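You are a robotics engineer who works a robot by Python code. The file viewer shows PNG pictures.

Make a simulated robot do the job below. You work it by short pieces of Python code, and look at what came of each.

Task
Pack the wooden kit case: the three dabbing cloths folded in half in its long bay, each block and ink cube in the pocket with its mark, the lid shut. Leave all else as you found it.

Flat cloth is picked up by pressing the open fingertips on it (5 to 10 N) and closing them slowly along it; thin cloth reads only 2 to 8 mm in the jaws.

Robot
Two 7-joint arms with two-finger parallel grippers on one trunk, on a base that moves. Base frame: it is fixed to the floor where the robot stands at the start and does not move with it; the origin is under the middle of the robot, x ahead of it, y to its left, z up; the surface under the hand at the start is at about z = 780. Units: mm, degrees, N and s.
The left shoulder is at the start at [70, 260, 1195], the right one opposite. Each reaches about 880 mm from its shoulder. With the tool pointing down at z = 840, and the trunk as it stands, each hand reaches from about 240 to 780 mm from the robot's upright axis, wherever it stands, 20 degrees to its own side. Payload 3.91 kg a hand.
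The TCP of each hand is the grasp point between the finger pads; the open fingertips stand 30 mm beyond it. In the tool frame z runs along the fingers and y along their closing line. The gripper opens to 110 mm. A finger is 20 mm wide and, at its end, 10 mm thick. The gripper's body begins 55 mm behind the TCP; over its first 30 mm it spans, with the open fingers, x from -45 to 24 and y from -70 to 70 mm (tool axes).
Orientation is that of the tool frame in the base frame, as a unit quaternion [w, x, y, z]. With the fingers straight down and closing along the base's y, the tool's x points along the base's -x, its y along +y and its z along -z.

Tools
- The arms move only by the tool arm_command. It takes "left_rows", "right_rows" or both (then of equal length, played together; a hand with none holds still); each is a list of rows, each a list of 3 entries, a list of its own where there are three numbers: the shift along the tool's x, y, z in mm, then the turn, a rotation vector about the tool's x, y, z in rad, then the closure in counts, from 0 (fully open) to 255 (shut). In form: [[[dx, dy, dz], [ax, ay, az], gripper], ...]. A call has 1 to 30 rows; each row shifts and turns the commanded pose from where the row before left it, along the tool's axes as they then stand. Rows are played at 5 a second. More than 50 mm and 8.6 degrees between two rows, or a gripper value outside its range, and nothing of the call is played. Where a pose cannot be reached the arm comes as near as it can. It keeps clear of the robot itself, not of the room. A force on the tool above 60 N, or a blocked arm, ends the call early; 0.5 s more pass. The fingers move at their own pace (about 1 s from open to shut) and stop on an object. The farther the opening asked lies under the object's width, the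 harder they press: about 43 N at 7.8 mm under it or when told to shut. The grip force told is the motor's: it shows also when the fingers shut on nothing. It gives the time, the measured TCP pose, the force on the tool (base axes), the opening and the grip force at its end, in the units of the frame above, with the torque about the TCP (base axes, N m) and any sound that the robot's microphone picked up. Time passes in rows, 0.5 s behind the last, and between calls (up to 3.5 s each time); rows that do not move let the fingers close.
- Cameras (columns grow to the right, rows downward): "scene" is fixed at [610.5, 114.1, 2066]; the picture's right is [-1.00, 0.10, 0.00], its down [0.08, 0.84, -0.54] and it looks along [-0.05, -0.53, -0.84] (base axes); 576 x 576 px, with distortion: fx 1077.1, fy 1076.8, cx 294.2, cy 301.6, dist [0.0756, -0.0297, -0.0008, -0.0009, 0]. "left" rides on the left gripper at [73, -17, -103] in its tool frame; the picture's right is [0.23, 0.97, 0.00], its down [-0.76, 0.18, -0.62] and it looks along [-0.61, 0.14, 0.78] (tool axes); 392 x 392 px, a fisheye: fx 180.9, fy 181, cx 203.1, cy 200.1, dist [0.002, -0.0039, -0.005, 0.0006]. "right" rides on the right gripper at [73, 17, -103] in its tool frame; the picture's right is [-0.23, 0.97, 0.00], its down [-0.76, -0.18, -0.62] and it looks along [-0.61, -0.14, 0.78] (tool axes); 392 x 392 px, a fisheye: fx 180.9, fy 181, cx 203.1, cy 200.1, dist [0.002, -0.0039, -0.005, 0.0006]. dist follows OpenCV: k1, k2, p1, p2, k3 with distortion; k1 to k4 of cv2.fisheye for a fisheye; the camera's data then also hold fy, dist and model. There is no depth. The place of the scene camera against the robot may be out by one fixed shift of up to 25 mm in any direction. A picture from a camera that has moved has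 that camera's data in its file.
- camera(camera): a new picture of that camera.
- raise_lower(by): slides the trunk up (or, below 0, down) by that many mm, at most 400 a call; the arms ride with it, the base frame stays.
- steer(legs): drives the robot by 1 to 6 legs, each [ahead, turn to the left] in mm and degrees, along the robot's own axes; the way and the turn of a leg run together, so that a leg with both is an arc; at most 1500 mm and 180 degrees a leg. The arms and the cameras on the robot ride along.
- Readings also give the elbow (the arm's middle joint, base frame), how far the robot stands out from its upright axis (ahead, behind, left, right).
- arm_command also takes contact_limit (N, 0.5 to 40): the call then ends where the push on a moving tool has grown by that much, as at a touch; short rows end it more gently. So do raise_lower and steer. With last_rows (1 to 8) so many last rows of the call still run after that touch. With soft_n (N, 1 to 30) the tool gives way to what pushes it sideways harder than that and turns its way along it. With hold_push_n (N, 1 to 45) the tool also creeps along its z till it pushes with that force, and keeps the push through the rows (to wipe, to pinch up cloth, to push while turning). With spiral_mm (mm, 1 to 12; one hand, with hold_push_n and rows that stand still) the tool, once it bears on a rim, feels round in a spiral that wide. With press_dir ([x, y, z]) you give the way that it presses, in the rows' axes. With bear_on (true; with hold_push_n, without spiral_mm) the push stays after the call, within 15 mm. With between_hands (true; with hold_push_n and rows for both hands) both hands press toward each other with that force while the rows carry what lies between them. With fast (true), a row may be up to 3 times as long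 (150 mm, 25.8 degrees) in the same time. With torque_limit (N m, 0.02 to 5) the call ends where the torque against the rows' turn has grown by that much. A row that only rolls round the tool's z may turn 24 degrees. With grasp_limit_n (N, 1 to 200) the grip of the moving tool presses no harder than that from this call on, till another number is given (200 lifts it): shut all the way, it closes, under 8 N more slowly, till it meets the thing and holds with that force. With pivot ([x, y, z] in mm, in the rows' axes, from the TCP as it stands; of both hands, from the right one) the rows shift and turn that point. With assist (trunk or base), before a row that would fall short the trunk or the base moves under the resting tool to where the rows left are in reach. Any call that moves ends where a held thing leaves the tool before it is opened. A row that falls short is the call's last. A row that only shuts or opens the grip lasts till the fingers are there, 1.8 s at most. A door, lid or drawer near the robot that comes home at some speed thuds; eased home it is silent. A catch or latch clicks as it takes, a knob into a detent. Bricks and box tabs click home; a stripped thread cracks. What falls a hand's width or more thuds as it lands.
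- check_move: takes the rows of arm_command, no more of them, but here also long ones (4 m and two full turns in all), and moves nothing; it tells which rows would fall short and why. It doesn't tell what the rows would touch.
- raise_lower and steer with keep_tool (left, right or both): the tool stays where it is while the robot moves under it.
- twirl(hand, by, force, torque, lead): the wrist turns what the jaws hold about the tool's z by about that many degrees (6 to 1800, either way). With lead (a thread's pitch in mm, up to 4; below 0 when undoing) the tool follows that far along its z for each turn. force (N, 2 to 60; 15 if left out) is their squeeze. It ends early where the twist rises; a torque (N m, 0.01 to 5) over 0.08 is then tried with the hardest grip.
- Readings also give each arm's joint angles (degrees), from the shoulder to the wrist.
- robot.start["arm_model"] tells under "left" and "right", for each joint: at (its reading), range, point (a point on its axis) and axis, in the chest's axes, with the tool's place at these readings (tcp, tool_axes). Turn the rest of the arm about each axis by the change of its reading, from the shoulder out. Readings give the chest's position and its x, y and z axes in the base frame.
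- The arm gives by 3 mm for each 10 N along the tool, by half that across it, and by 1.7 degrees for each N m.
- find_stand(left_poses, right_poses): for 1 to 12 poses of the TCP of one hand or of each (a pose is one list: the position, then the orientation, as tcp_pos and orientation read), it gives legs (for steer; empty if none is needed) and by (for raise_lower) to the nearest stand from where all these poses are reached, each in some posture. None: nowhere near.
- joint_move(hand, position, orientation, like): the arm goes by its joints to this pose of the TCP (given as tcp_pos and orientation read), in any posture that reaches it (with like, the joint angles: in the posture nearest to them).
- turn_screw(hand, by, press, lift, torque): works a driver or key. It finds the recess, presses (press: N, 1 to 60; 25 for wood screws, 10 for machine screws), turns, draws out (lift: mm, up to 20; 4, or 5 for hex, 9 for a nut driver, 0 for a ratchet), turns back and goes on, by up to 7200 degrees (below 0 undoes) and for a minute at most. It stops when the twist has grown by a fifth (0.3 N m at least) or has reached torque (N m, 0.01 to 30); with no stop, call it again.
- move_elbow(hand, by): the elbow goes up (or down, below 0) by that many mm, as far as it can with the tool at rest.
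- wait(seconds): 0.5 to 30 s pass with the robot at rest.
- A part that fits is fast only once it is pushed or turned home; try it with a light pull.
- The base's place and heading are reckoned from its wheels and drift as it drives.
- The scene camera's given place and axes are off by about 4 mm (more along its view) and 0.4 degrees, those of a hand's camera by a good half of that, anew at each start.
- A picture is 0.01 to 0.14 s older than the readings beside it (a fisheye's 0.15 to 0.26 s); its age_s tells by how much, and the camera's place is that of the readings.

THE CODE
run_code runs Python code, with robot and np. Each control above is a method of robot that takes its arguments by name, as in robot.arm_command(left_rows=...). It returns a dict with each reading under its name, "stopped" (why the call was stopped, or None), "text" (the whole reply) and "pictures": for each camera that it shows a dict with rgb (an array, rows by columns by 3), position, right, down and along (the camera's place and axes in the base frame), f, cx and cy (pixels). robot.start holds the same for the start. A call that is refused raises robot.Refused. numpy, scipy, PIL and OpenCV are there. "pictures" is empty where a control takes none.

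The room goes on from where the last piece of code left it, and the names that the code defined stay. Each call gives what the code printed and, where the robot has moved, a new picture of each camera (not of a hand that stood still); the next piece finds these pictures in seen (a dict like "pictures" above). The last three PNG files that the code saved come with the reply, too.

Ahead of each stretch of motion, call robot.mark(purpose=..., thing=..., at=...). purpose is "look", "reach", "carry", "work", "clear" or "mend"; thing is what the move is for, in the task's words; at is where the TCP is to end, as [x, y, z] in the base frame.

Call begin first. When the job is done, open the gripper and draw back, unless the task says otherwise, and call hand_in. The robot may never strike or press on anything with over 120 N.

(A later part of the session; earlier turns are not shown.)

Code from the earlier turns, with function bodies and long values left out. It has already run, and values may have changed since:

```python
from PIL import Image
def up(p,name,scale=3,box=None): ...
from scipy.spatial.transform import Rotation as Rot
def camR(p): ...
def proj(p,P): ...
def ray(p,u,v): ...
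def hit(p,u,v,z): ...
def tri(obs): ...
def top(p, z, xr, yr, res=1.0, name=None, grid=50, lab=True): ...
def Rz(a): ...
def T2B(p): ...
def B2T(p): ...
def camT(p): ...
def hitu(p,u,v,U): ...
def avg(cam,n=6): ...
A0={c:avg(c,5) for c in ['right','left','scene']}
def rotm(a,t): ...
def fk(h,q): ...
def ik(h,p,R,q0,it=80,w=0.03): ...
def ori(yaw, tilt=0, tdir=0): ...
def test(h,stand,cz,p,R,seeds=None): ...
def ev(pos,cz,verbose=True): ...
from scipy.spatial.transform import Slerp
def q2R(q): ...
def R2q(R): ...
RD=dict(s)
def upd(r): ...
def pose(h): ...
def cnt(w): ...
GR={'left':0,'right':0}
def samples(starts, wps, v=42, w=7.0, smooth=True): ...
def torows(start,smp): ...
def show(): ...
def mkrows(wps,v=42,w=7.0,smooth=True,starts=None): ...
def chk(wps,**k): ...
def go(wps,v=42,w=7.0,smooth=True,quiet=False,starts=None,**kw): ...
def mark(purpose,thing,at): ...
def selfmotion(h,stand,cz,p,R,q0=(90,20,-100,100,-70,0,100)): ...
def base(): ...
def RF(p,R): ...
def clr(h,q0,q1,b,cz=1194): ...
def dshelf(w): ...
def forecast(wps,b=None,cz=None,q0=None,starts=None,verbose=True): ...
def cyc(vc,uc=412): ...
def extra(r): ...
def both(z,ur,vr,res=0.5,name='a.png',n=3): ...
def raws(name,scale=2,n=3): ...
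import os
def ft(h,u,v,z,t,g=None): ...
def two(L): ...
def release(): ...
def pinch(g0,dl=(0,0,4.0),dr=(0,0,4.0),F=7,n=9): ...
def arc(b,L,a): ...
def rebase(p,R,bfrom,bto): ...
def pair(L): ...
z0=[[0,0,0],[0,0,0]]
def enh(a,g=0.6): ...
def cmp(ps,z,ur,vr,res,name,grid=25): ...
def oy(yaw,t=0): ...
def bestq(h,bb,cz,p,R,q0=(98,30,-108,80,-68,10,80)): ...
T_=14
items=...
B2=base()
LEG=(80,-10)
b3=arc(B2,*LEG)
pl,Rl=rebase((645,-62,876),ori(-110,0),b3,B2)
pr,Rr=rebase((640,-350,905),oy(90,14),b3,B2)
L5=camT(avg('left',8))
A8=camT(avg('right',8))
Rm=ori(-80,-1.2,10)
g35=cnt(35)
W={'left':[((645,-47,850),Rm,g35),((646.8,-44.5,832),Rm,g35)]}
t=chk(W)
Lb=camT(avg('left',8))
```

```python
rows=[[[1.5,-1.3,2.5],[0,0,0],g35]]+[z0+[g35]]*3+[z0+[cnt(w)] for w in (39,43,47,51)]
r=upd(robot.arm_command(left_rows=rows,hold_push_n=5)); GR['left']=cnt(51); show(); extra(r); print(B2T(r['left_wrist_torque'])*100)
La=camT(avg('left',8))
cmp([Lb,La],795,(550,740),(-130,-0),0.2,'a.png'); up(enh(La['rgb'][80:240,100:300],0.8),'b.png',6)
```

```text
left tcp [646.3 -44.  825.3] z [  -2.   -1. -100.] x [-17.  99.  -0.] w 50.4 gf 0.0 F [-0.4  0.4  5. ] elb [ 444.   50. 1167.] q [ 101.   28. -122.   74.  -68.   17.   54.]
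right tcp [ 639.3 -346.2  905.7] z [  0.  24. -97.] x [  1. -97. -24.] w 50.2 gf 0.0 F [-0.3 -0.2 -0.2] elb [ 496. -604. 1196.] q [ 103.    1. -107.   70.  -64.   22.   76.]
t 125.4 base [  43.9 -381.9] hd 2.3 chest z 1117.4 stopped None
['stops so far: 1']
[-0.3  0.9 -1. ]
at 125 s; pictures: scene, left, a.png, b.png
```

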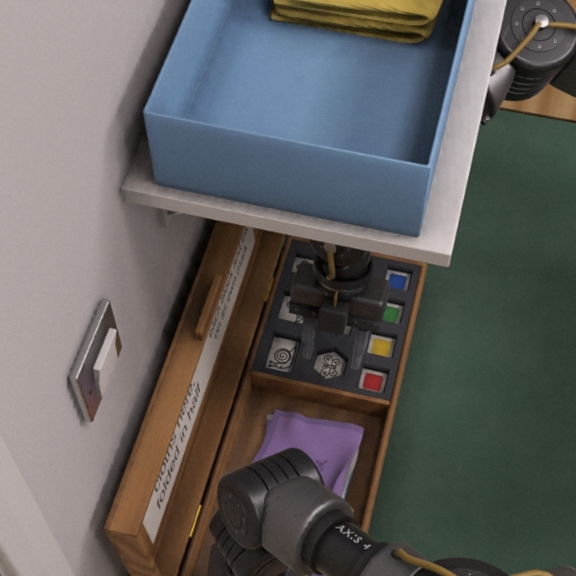

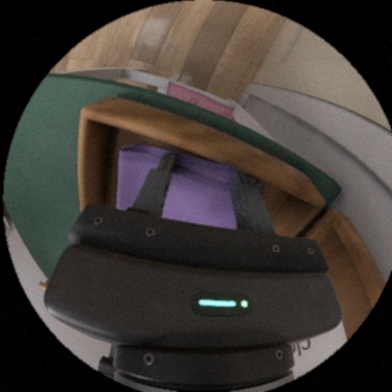

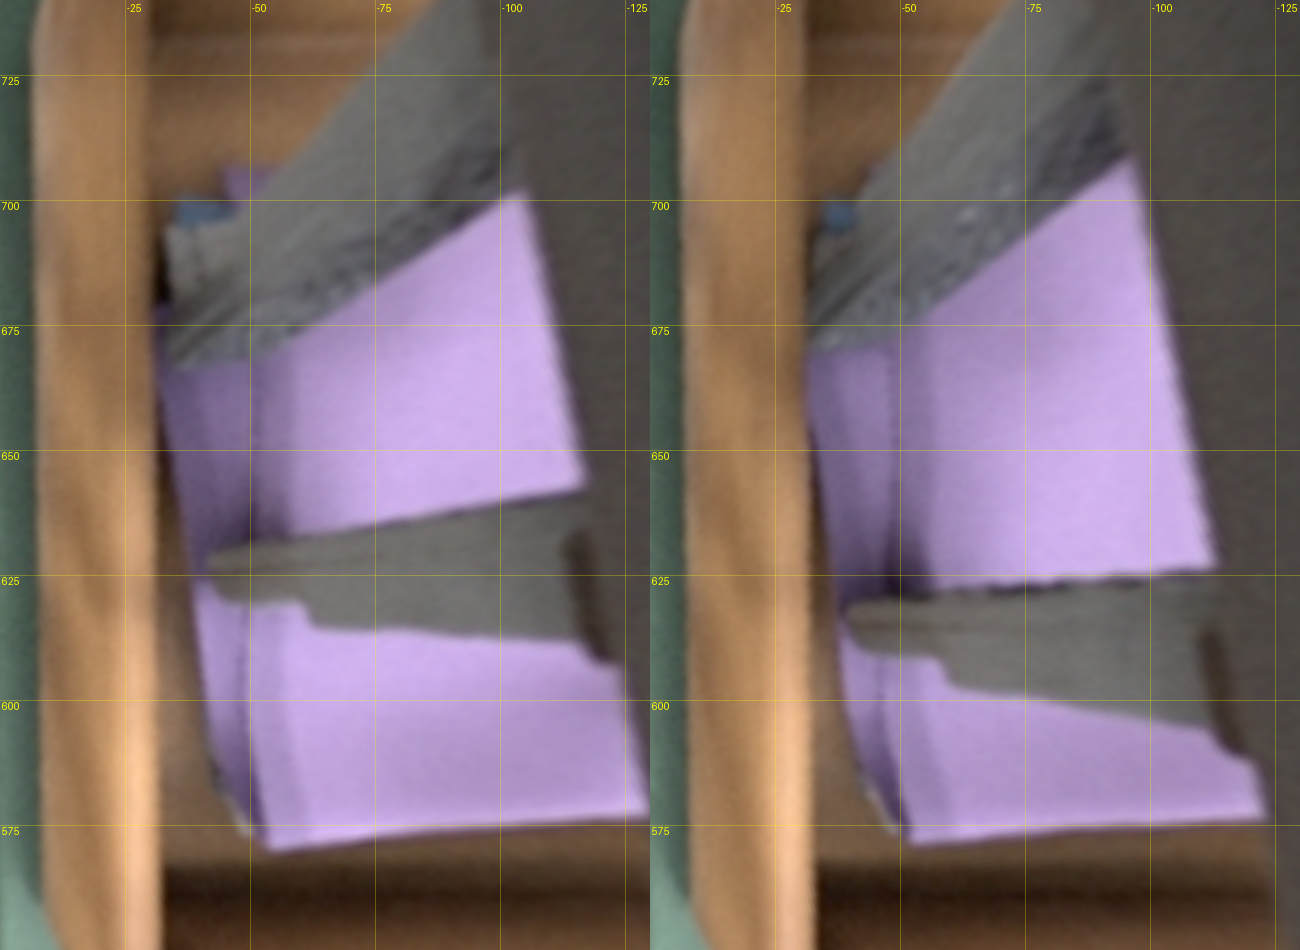

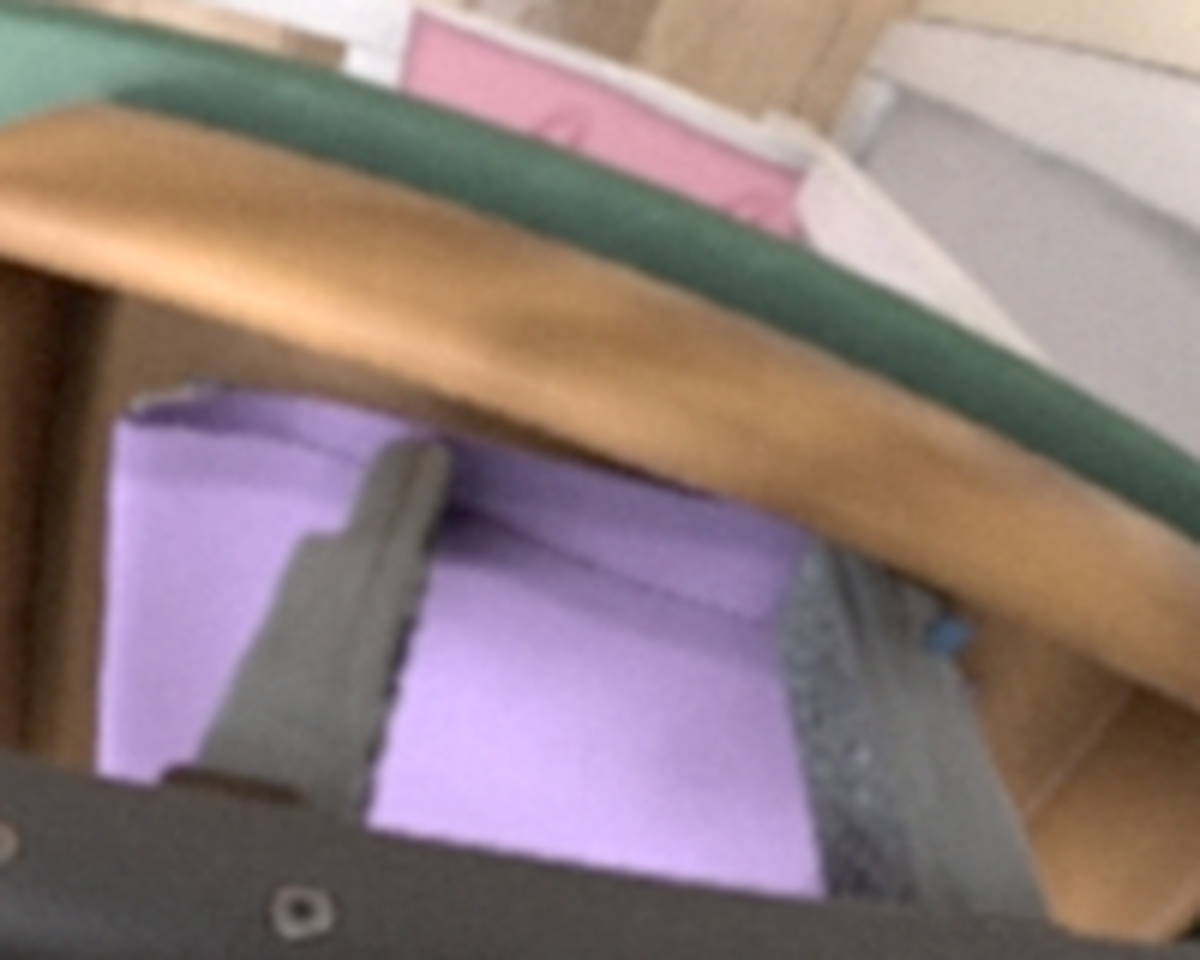

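```python
def grasp_tcp(c,ztop,R,depth=16):  # tool axis through the piece's middle at half the grip depth
    G=np.array([c[0],c[1],ztop-depth/2]); return G-(30-depth/2/abs(R[2,2]))*R[:,2]
Rs=oy(83,14); ps=grasp_tcp((708,-642),816,Rs)
pl=pose('left')[0]; pr=pose('right')[0]
W={'left':[(pl+[0,0,50],Rm,cnt(51)),((540,-10,895),ori(-85,5),cnt(51)),((480,10,900),ori(-90,5),cnt(51))],
   'right':[(pr+[6,-50,-4],oy(89,14),cnt(48)),((700,-600,885),Rs,cnt(48)),(ps+[0,0,33],Rs,cnt(48))]}
F=forecast(W); t=chk(W); print(t)
mark('reach','snail block',ps)
if 'every row' in t and min(x[0] for x in F['right'])>80: r=go(W,v=[25,42,25])
A9=camT(avg('right',8)); up(A9,'b.png',2.5); top(A9,816,(540,810),(-790,-500),0.25,'a.png',grid=25)
```

```text
left shelf 212 elbow [ 423.   68. 1201.] tcp [630. -39. 876.] | margin 9 err 0 end q [ 117.   56. -119.  122.  -75.    5.   62.] end elbow [ 308.  187. 1212.]
right shelf 88 elbow [ 496. -639. 1196.] tcp [ 645. -386.  902.] | margin 20 err 0 end q [ 102.   29. -119.   66.  -61.   28.   51.] end elbow [ 470. -784. 1174.]
every row is in reach
left tcp [480.8   9.  897.8] z [   9.    0. -100.] x [ -0. 100.   0.] w 50.6 gf 0.2 F [0.1 0.1 0. ] elb [ 311.  188. 1209.] q [ 116.   56. -118.  123.  -75.    4.   62.]
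right tcp [ 708.  -646.9  861.6] z [  3.  24. -97.] x [-12. -96. -24.] w 47.0 gf 0.0 F [-0.4  0.2 -0.1] elb [ 472. -787. 1171.] q [ 101.   29. -118.   66.  -62.   27.   51.]
t 128.8 base [  43.9 -381.9] hd 2.3 chest z 1117.9 stopped None
["left joints allow a turn about the tool's z of: [230.0, -110.0]", "right joints allow a turn about the tool's z of: [130.0, -240.0]", 'stops so far: 1']
at 129 s; pictures: scene, right, left, b.png, a.png
```

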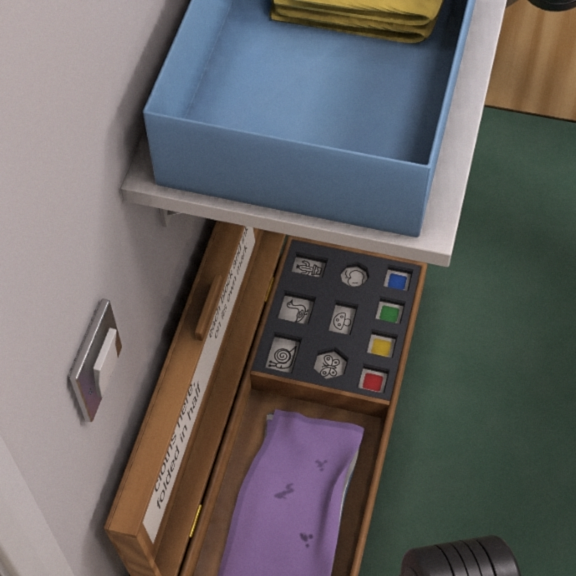

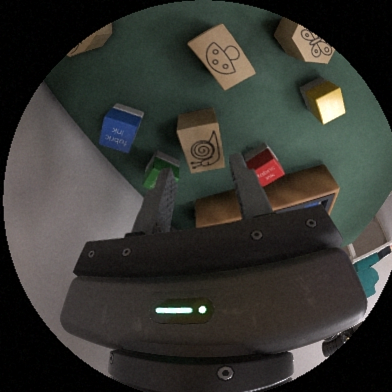

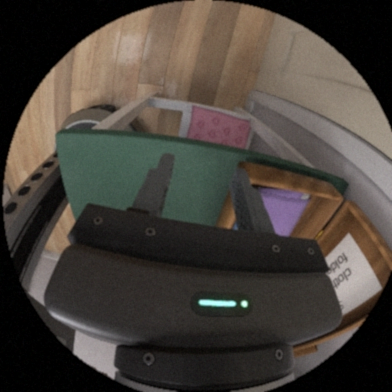

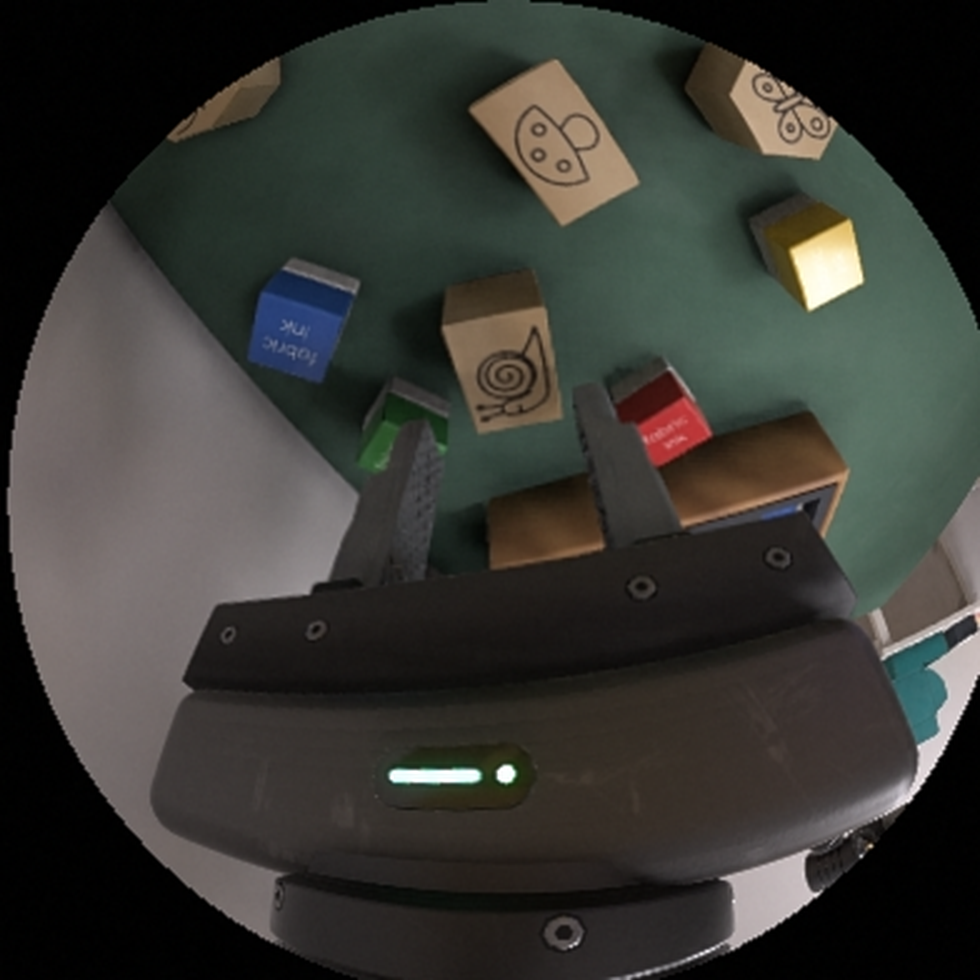

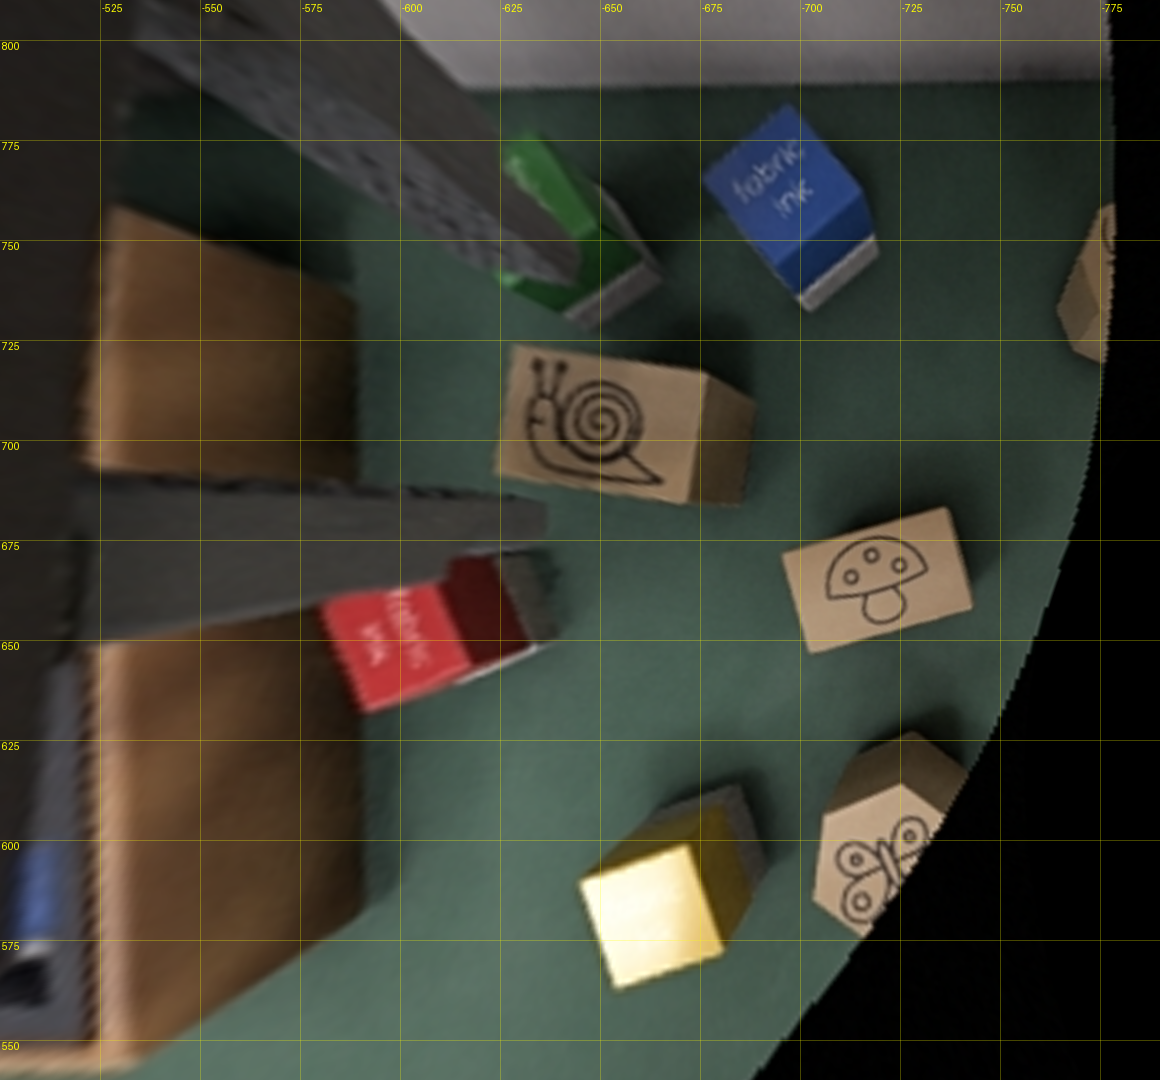

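```python
print(A9['position'])
HB,HI=33,30
def still(n,g): return [z0+[g]]*n
def pick(name,c,yaw,lean,h,depth,gopen,via=()):
    R=oy(yaw,lean); p=grasp_tcp(c,780+h,R,depth)
    mark('reach',name,p)
    rows=mkrows({'right':list(via)+[(p+[0,0,16],R,gopen),(p,R,gopen)]},v=[30]*len(via)+[20,12])['right_rows']+still(1,gopen)+still(1,255)
    r=upd(robot.arm_command(right_rows=rows,grasp_limit_n=15)); GR['right']=255; extra(r)
    pp,RR=pose('right'); print('grip',RD['right_gripper_width'],RD['right_grip_force'],'tcp',pp,'err',pp-p,'F',B2T(RD['right_wrist_force']))
    HOLD.update(name=name,off=RR.T@(np.array([c[0],c[1],780.])-p)*[1,1,1],lean=lean,h=h,w=RD['right_gripper_width'],R=R,p=p,yaw=yaw)
    HOLD['off']=R.T@(np.array([c[0],c[1],780.])-p)
    return r
HOLD={}
def place_pose(c,yaw,zb):
    R=oy(yaw,HOLD['lean']); return np.array([c[0],c[1],zb])-R@HOLD['off'],R
def carry(c,yaw,zc=842,zh=835,mid=None):
    p,R=pose('right'); p1,R1=place_pose(c,yaw,zh); up_=p+[0,0,zc-780]
    d=np.r_[(p1-p)[:2],0]; d/=np.linalg.norm(d)
    Rm_=Slerp([0,1],Rot.from_matrix([R,R1]))
    W=[(p+[0,0,38],R,255),(up_+d*25,Rm_(0.12).as_matrix(),255)]+([(np.r_[mid,up_[2]],Rm_(0.55).as_matrix(),255)] if mid is not None else [])+[(p1+[0,0,zc-zh]-d*18,R1,255),(p1,R1,255)]
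    W={'right':W}; F=forecast(W); t=chk(W)
    if 'every row' not in t or min(x[0] for x in F['right'])<75: print('NOT MOVED',t); return None
    mark('carry',HOLD['name'],place_pose(c,yaw,815)[0])
    return go(W,v=[25,30]+[42]*(mid is not None)+[42,16])
r=pick('snail block',(705,-648),81.7,14,HB,15,cnt(48))
A10=camT(avg('right',4))
if 28<RD['right_gripper_width']<36: r=carry((709,-355.5),91)
A11=camT(avg('right',8)); up(A11,'b.png',2.5); top(A11,827,(550,770),(-520,-300),0.22,'a.png',grid=25)
```

```text
[ 679.2 -740.   943.1]
['stops so far: 1']
grip 33.4 12.5 tcp [ 704.1 -653.9  827.5] err [-0.1 -0.5  0.4] F [-0.1 -0.   0. ]
right shelf 100 elbow [ 493. -699. 1184.] tcp [ 707. -512.  889.] | margin 15 err 0 end q [  99.   -8. -119.   40.  -63.   37.   58.] end elbow [ 489. -544. 1164.]
left tcp [480.9   9.  897.7] z [   9.    0. -100.] x [ -0. 100.   0.] w 50.6 gf 0.0 F [ 0.1  0.1 -0.1] elb [ 312.  187. 1209.] q [ 116.   56. -118.  123.  -75.    4.   62.]
right tcp [ 707.8 -360.4  882. ] z [ -1.  24. -97.] x [  2. -97. -24.] w 33.4 gf 12.5 F [ 0.  -0.3 -0.3] elb [ 491. -548. 1166.] q [ 100.   -8. -118.   42.  -63.   36.   59.]
t 134.4 base [  43.9 -381.9] hd 2.3 chest z 1117.7 stopped None
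["right joints allow a turn about the tool's z of: [140.0, -260.0]", 'stops so far: 1']
at 134 s; pictures: scene, right, b.png, a.png
```

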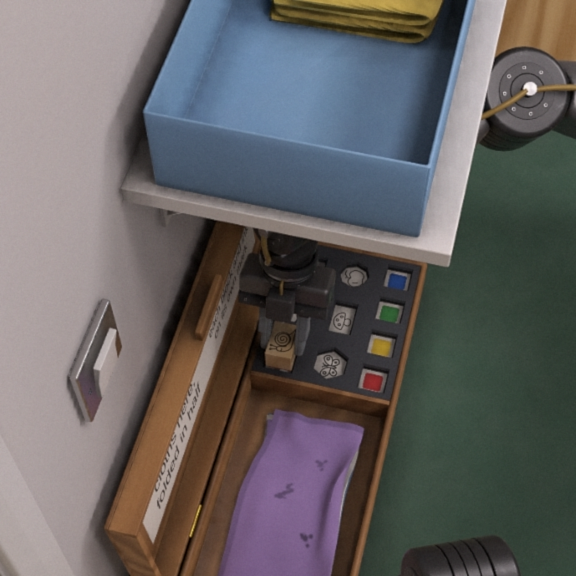

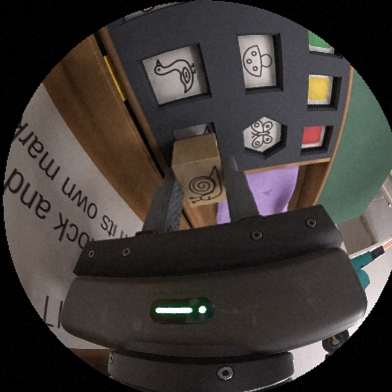

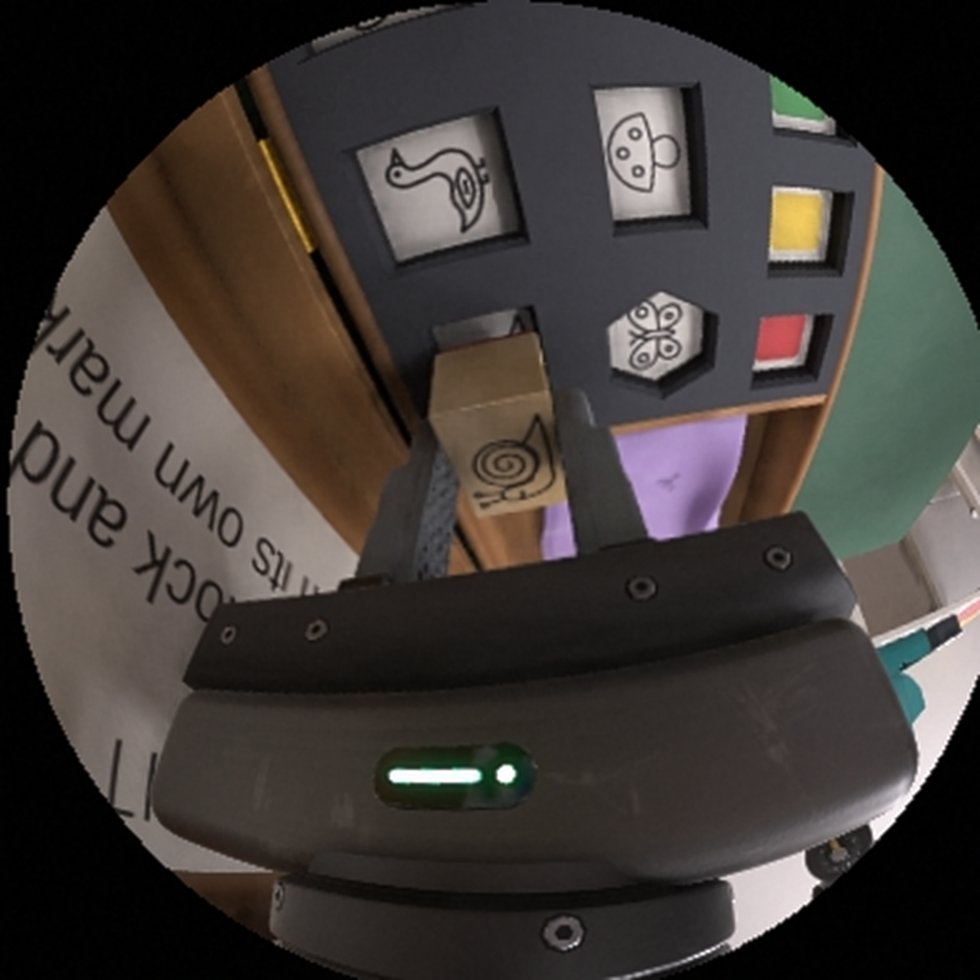

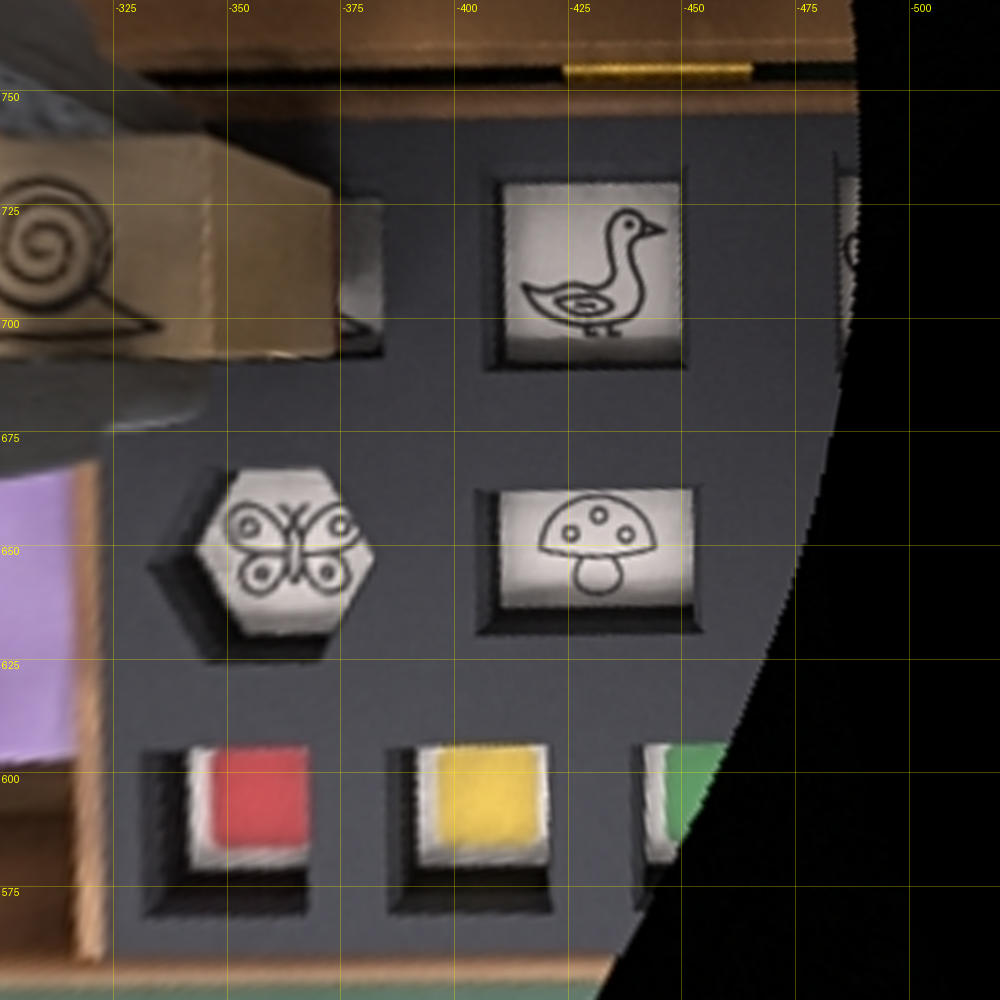

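```python
def tp(cam,z,u1,v1,res,col,row):
    P=np.array([u1-row*res,v1-col*res,z]); uv=proj(cam,P)[0]; return (cam,uv[0],uv[1])
a8=[(121,871),(269,870),(269,724),(343,868),(492,867),(488,721),(423,615),(629,612),(427,375),(615,371),(125,556),(178,641),(280,638),(327,550)]
a11=[(143,917),(309,915),(309,747),(388,914),(553,912),(547,744),(475,635),(703,633),(484,371),(688,368),(147,566),(207,661),(320,660),(375,558)]
for x,y in zip(a8,a11):
    X,res=tri([tp(A8,826,780,-300,0.25,*x),tp(A11,827,770,-300,0.22,*y)]); print(X,np.round(res,2))
print('floor')
for x,y in (((437,494),(499,490)),((441,218),(502,183)),((362,850),(418,864)),((152,852),(191,868))):
    print(tri([tp(A8,826,780,-300,0.25,*x),tp(A11,827,770,-300,0.22,*y)]))
print('block bottom edge',hit(*tp(A11,827,770,-300,0.22,333,187),835),hit(*tp(A11,827,770,-300,0.22,337,357),835))
print('block top edge',hit(*tp(A11,827,770,-300,0.22,205,135),868),hit(*tp(A11,827,770,-300,0.22,211,358),868))
q=dict(A8); q['rgb']=enh(A8['rgb'],0.6); top(q,819,(540,770),(-500,-300),0.22,'a.png',grid=25)
q=dict(A11); q['rgb']=enh(A11['rgb'],0.6); top(q,819,(540,770),(-500,-300),0.22,'b.png',grid=25)
```

```text
[ 558.8 -322.7  816.4] [0.8 0.8]
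[ 559.  -361.9  816.2] [0.8 0.8]
[ 597.6 -360.9  814.4] [0.9 0.9]
[ 560.  -381.5  817.1] [1.2 1.2]
[ 560.4 -420.6  817.3] [1.4 1.4]
[ 598.8 -419.   815.6] [1.7 1.7]
[ 626.8 -403.1  819.9] [1.3 1.3]
[ 627.5 -456.2  820.7] [1.6 1.6]
[ 688.  -405.4  822.3] [0.6 0.6]
[ 688.6 -452.6  823.6] [1.4 1.4]
[ 642.2 -325.   818. ] [0.7 0.7]
[ 619.8 -338.7  817.6] [0.7 0.7]
[ 620.7 -366.1  818.8] [0.7 0.7]
[ 643.9 -377.9  817.2] [0.6 0.6]
floor
(array([ 659.2, -406.2,  814.5]), [np.float64(0.7061903427313355), np.float64(0.7061320990579159)])
(array([ 732.2, -407.6,  816.3]), [np.float64(0.8006808268672339), np.float64(0.8003947609850678)])
(array([ 560. , -381.9,  802.9]), [np.float64(1.227186124370204), np.float64(1.2273073017850522)])
(array([ 559.3, -322.7,  803.1]), [np.float64(0.5232386980346548), np.float64(0.5240334750669705)])
block bottom edge [ 726.7 -378.1  835. ] [ 691.5 -379.   835. ]
block top edge [ 726.  -378.5  868. ] [ 691.6 -379.4  868. ]
at 134 s; pictures: a.png, b.png
```

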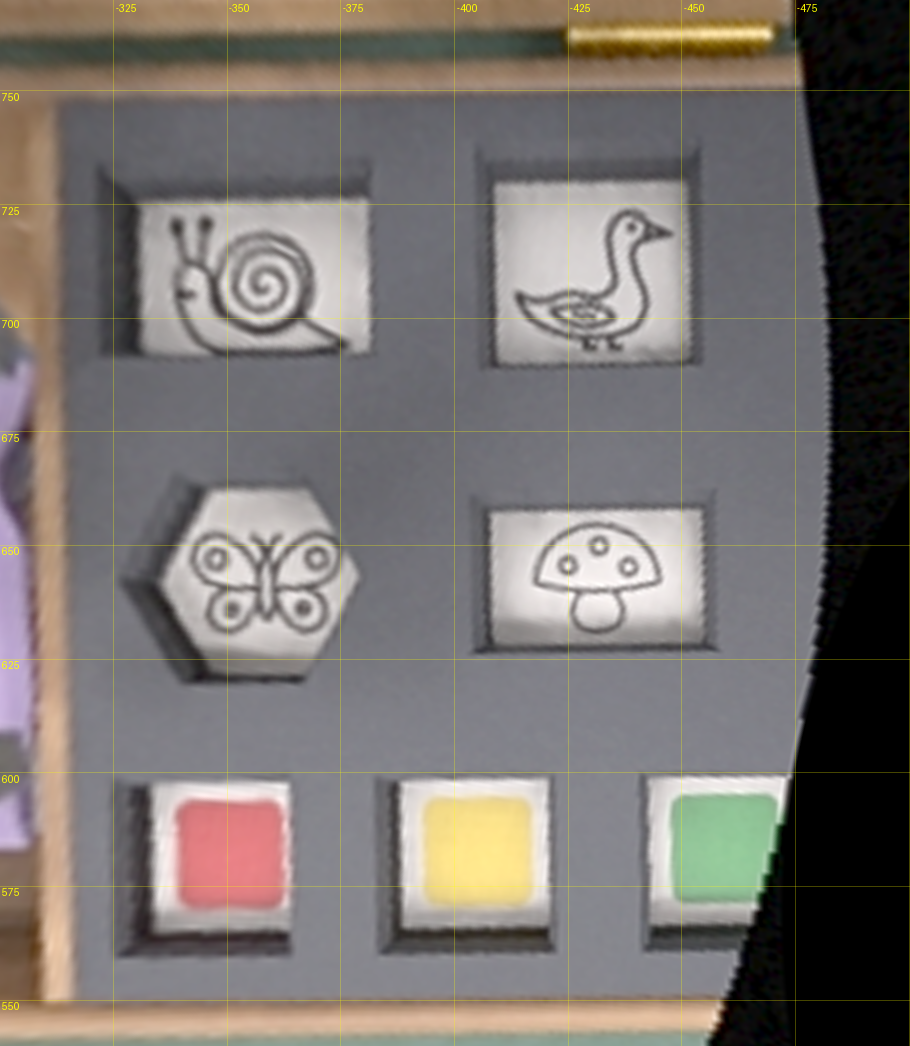

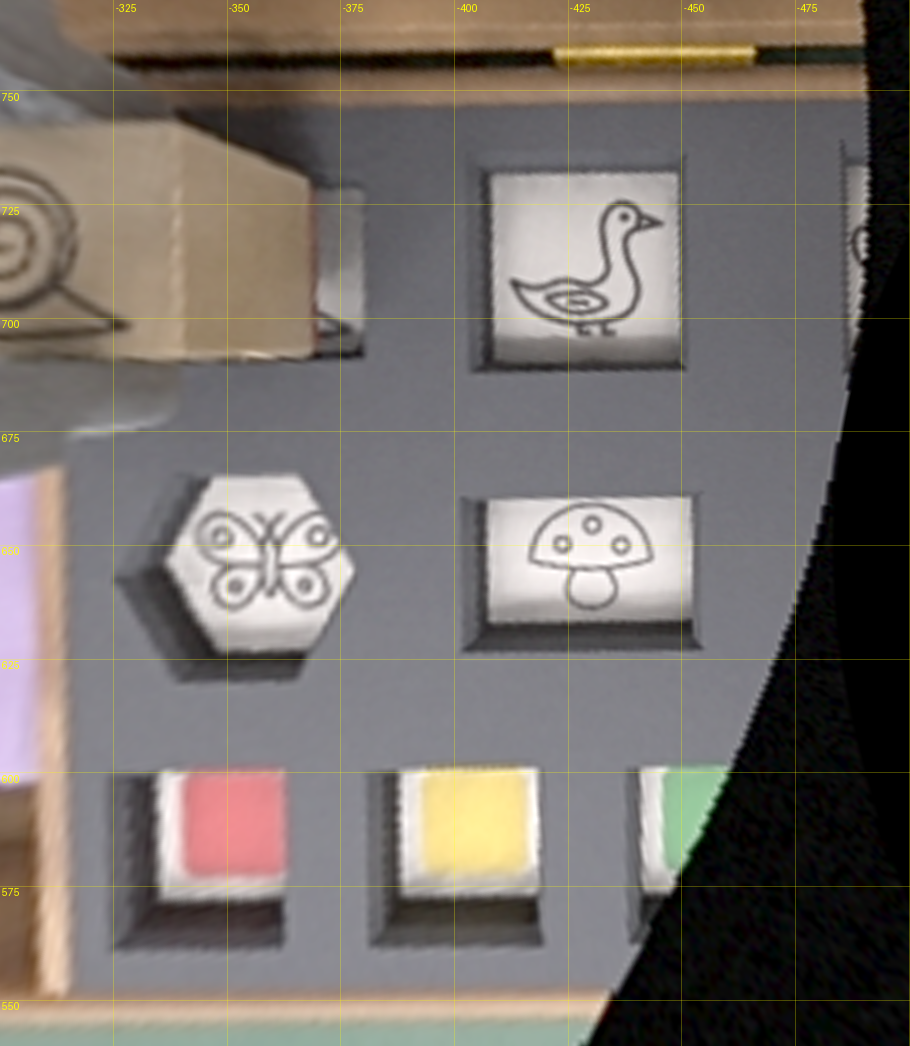

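```python
def lower(d=(0,0),dyaw=0,zb=801,lim=5,zmid=824):
    p,R=pose('right'); R1=Rz(np.radians(dyaw))@R
    bot=p+R@HOLD['off']; tgt=bot+[d[0],d[1],0]
    W={'right':[(np.r_[tgt[:2],zmid]-R1@HOLD['off'],R1,255),(np.r_[tgt[:2],zb]-R1@HOLD['off'],R1,255)]}
    r=go(W,v=[5,4.5],smooth=False,quiet=True,contact_limit=lim)
    p,R=pose('right'); print('bottom at',p+R@HOLD['off'],'F',B2T(RD['right_wrist_force']),'w',RD['right_gripper_width'],RD['stopped']); return r
r=lower((2.5,3.0))
A12=camT(avg('right',6)); up(A12,'b.png',4,(90,40,330,240))
```

```text
["right joints allow a turn about the tool's z of: [130.0, -260.0]", 'stops so far: 1', "stopped in row 3 (right hand): the force on the tool changed by as much as was asked; the commanded pose now lies on the row's line, as far along as the tool got"]
bottom at [ 709.2 -352.9  829.6] F [-0.3  0.2 -0.7] w 33.4 stopped in row 3 (right hand): the force on the tool changed by as much as was asked; the commanded pose now lies on the row's line, as far along as the tool got
at 136 s; pictures: scene, right, b.png
```

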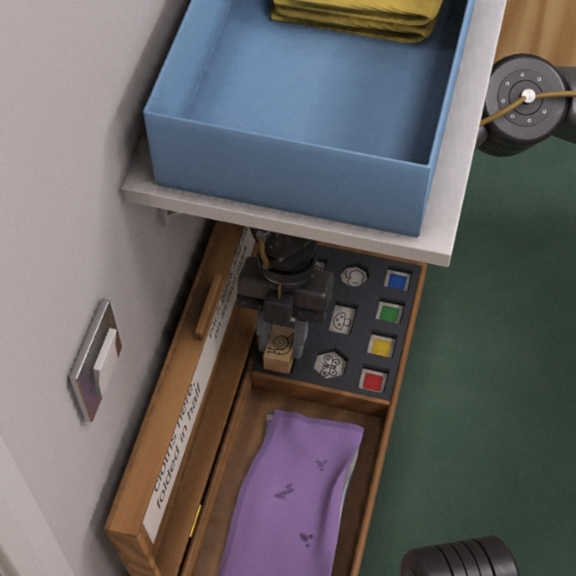

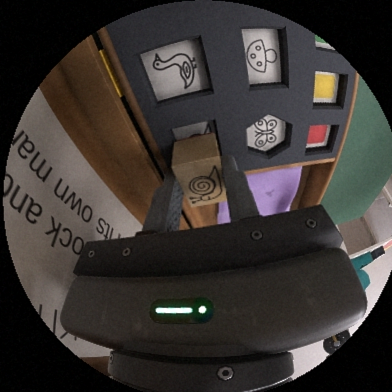

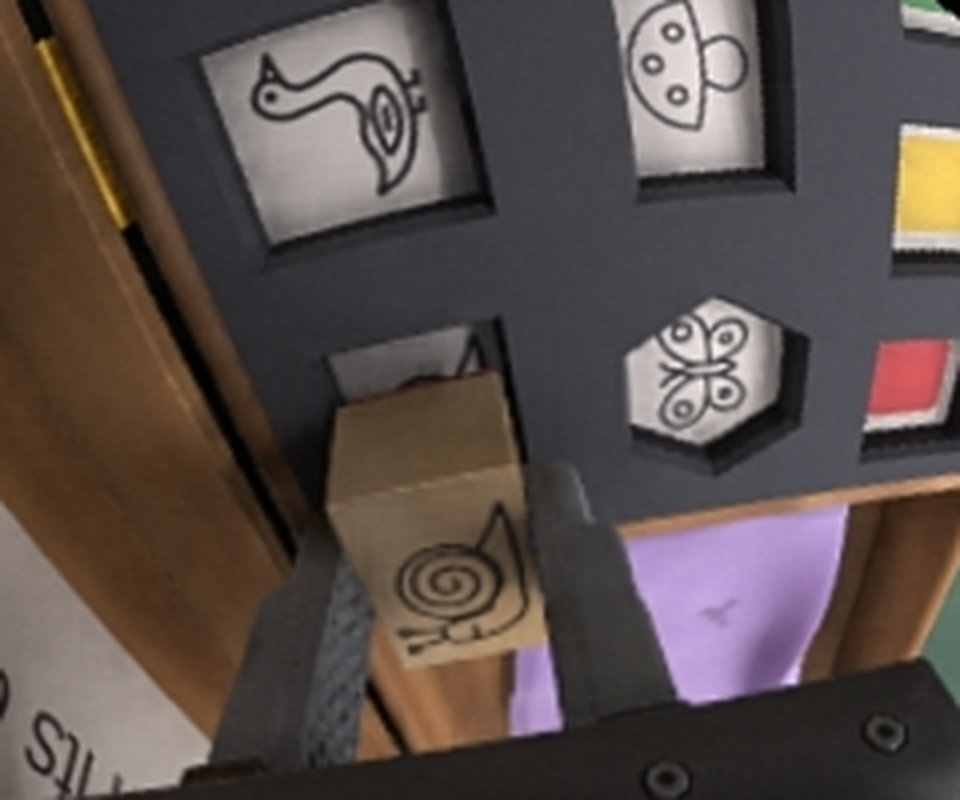

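```python
ps=[robot.camera(camera='right') for i in range(3)]
print([(p['time_s'] if 'time_s' in p else None,p['pictures']['right']['age_s']) for p in ps])
A13=camT(avg('right',6)); print(A13['position'],A12['position'],A11['position'],A8['position'], np.abs(A13['rgb'].astype(float)-A12['rgb']).mean())
ims=[]
for A in (A8,A11,A13):
    q=dict(A); q['rgb']=enh(A['rgb'],0.6); top(q,828,(545,765),(-470,-305),0.28,'t1.png',grid=25); ims.append(np.asarray(Image.open('t1.png')))
os.remove('t1.png'); Image.fromarray(np.hstack(ims)).save('a.png')
sc=camT(avg('scene',4)); print(np.abs(sc['rgb'][340:420,330:420].astype(float)-A0['scene']['rgb'][340:420,330:420]).mean())
up(np.hstack([A0['scene']['rgb'][230:420,230:440],sc['rgb'][230:420,230:440]]),'b.png',4)
```

```text
[(None, 0.237), (None, 0.237), (None, 0.237)]
[ 693.9 -454.5  958.2] [ 693.9 -454.5  958.2] [ 692.6 -456.5  963.8] [ 621.4 -442.   988.2] 1.6480351068999028
11.058287037037037
at 136 s; pictures: a.png, b.png
```

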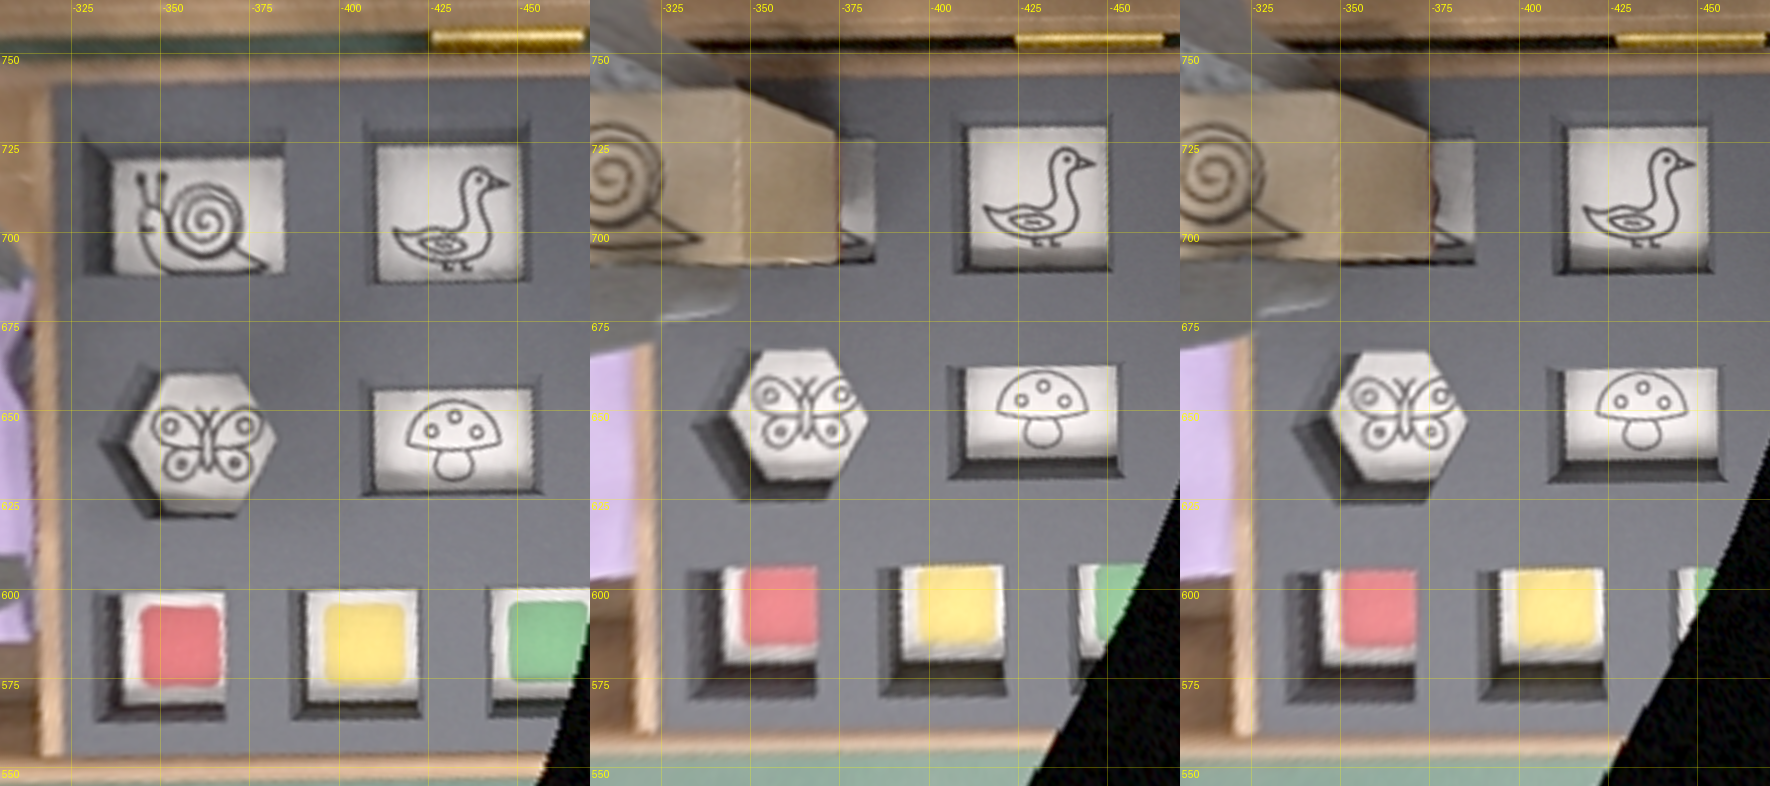

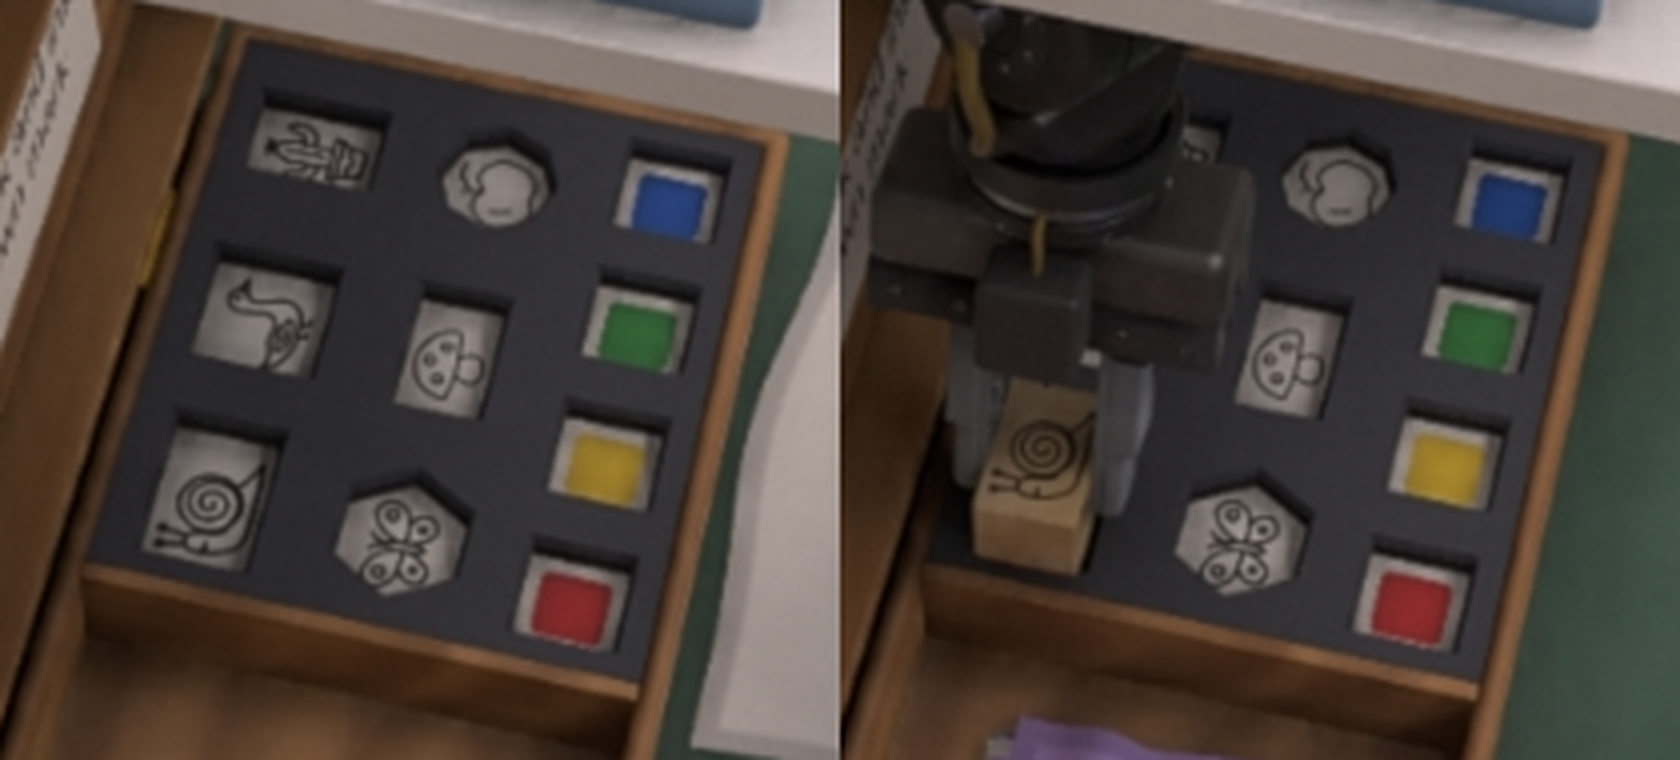

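```python
ZF=829
q=dict(A13); q['rgb']=enh(A13['rgb'],0.6); top(q,ZF,(550,760),(-560,-310),0.22,'a.png',grid=25)
S0=camT(A0['scene']); q=dict(S0); q['rgb']=enh(S0['rgb'],0.6); top(q,ZF-8,(556,766),(-570,-320),0.22,'b.png',grid=25)
```

```text
at 136 s; pictures: a.png, b.png
```

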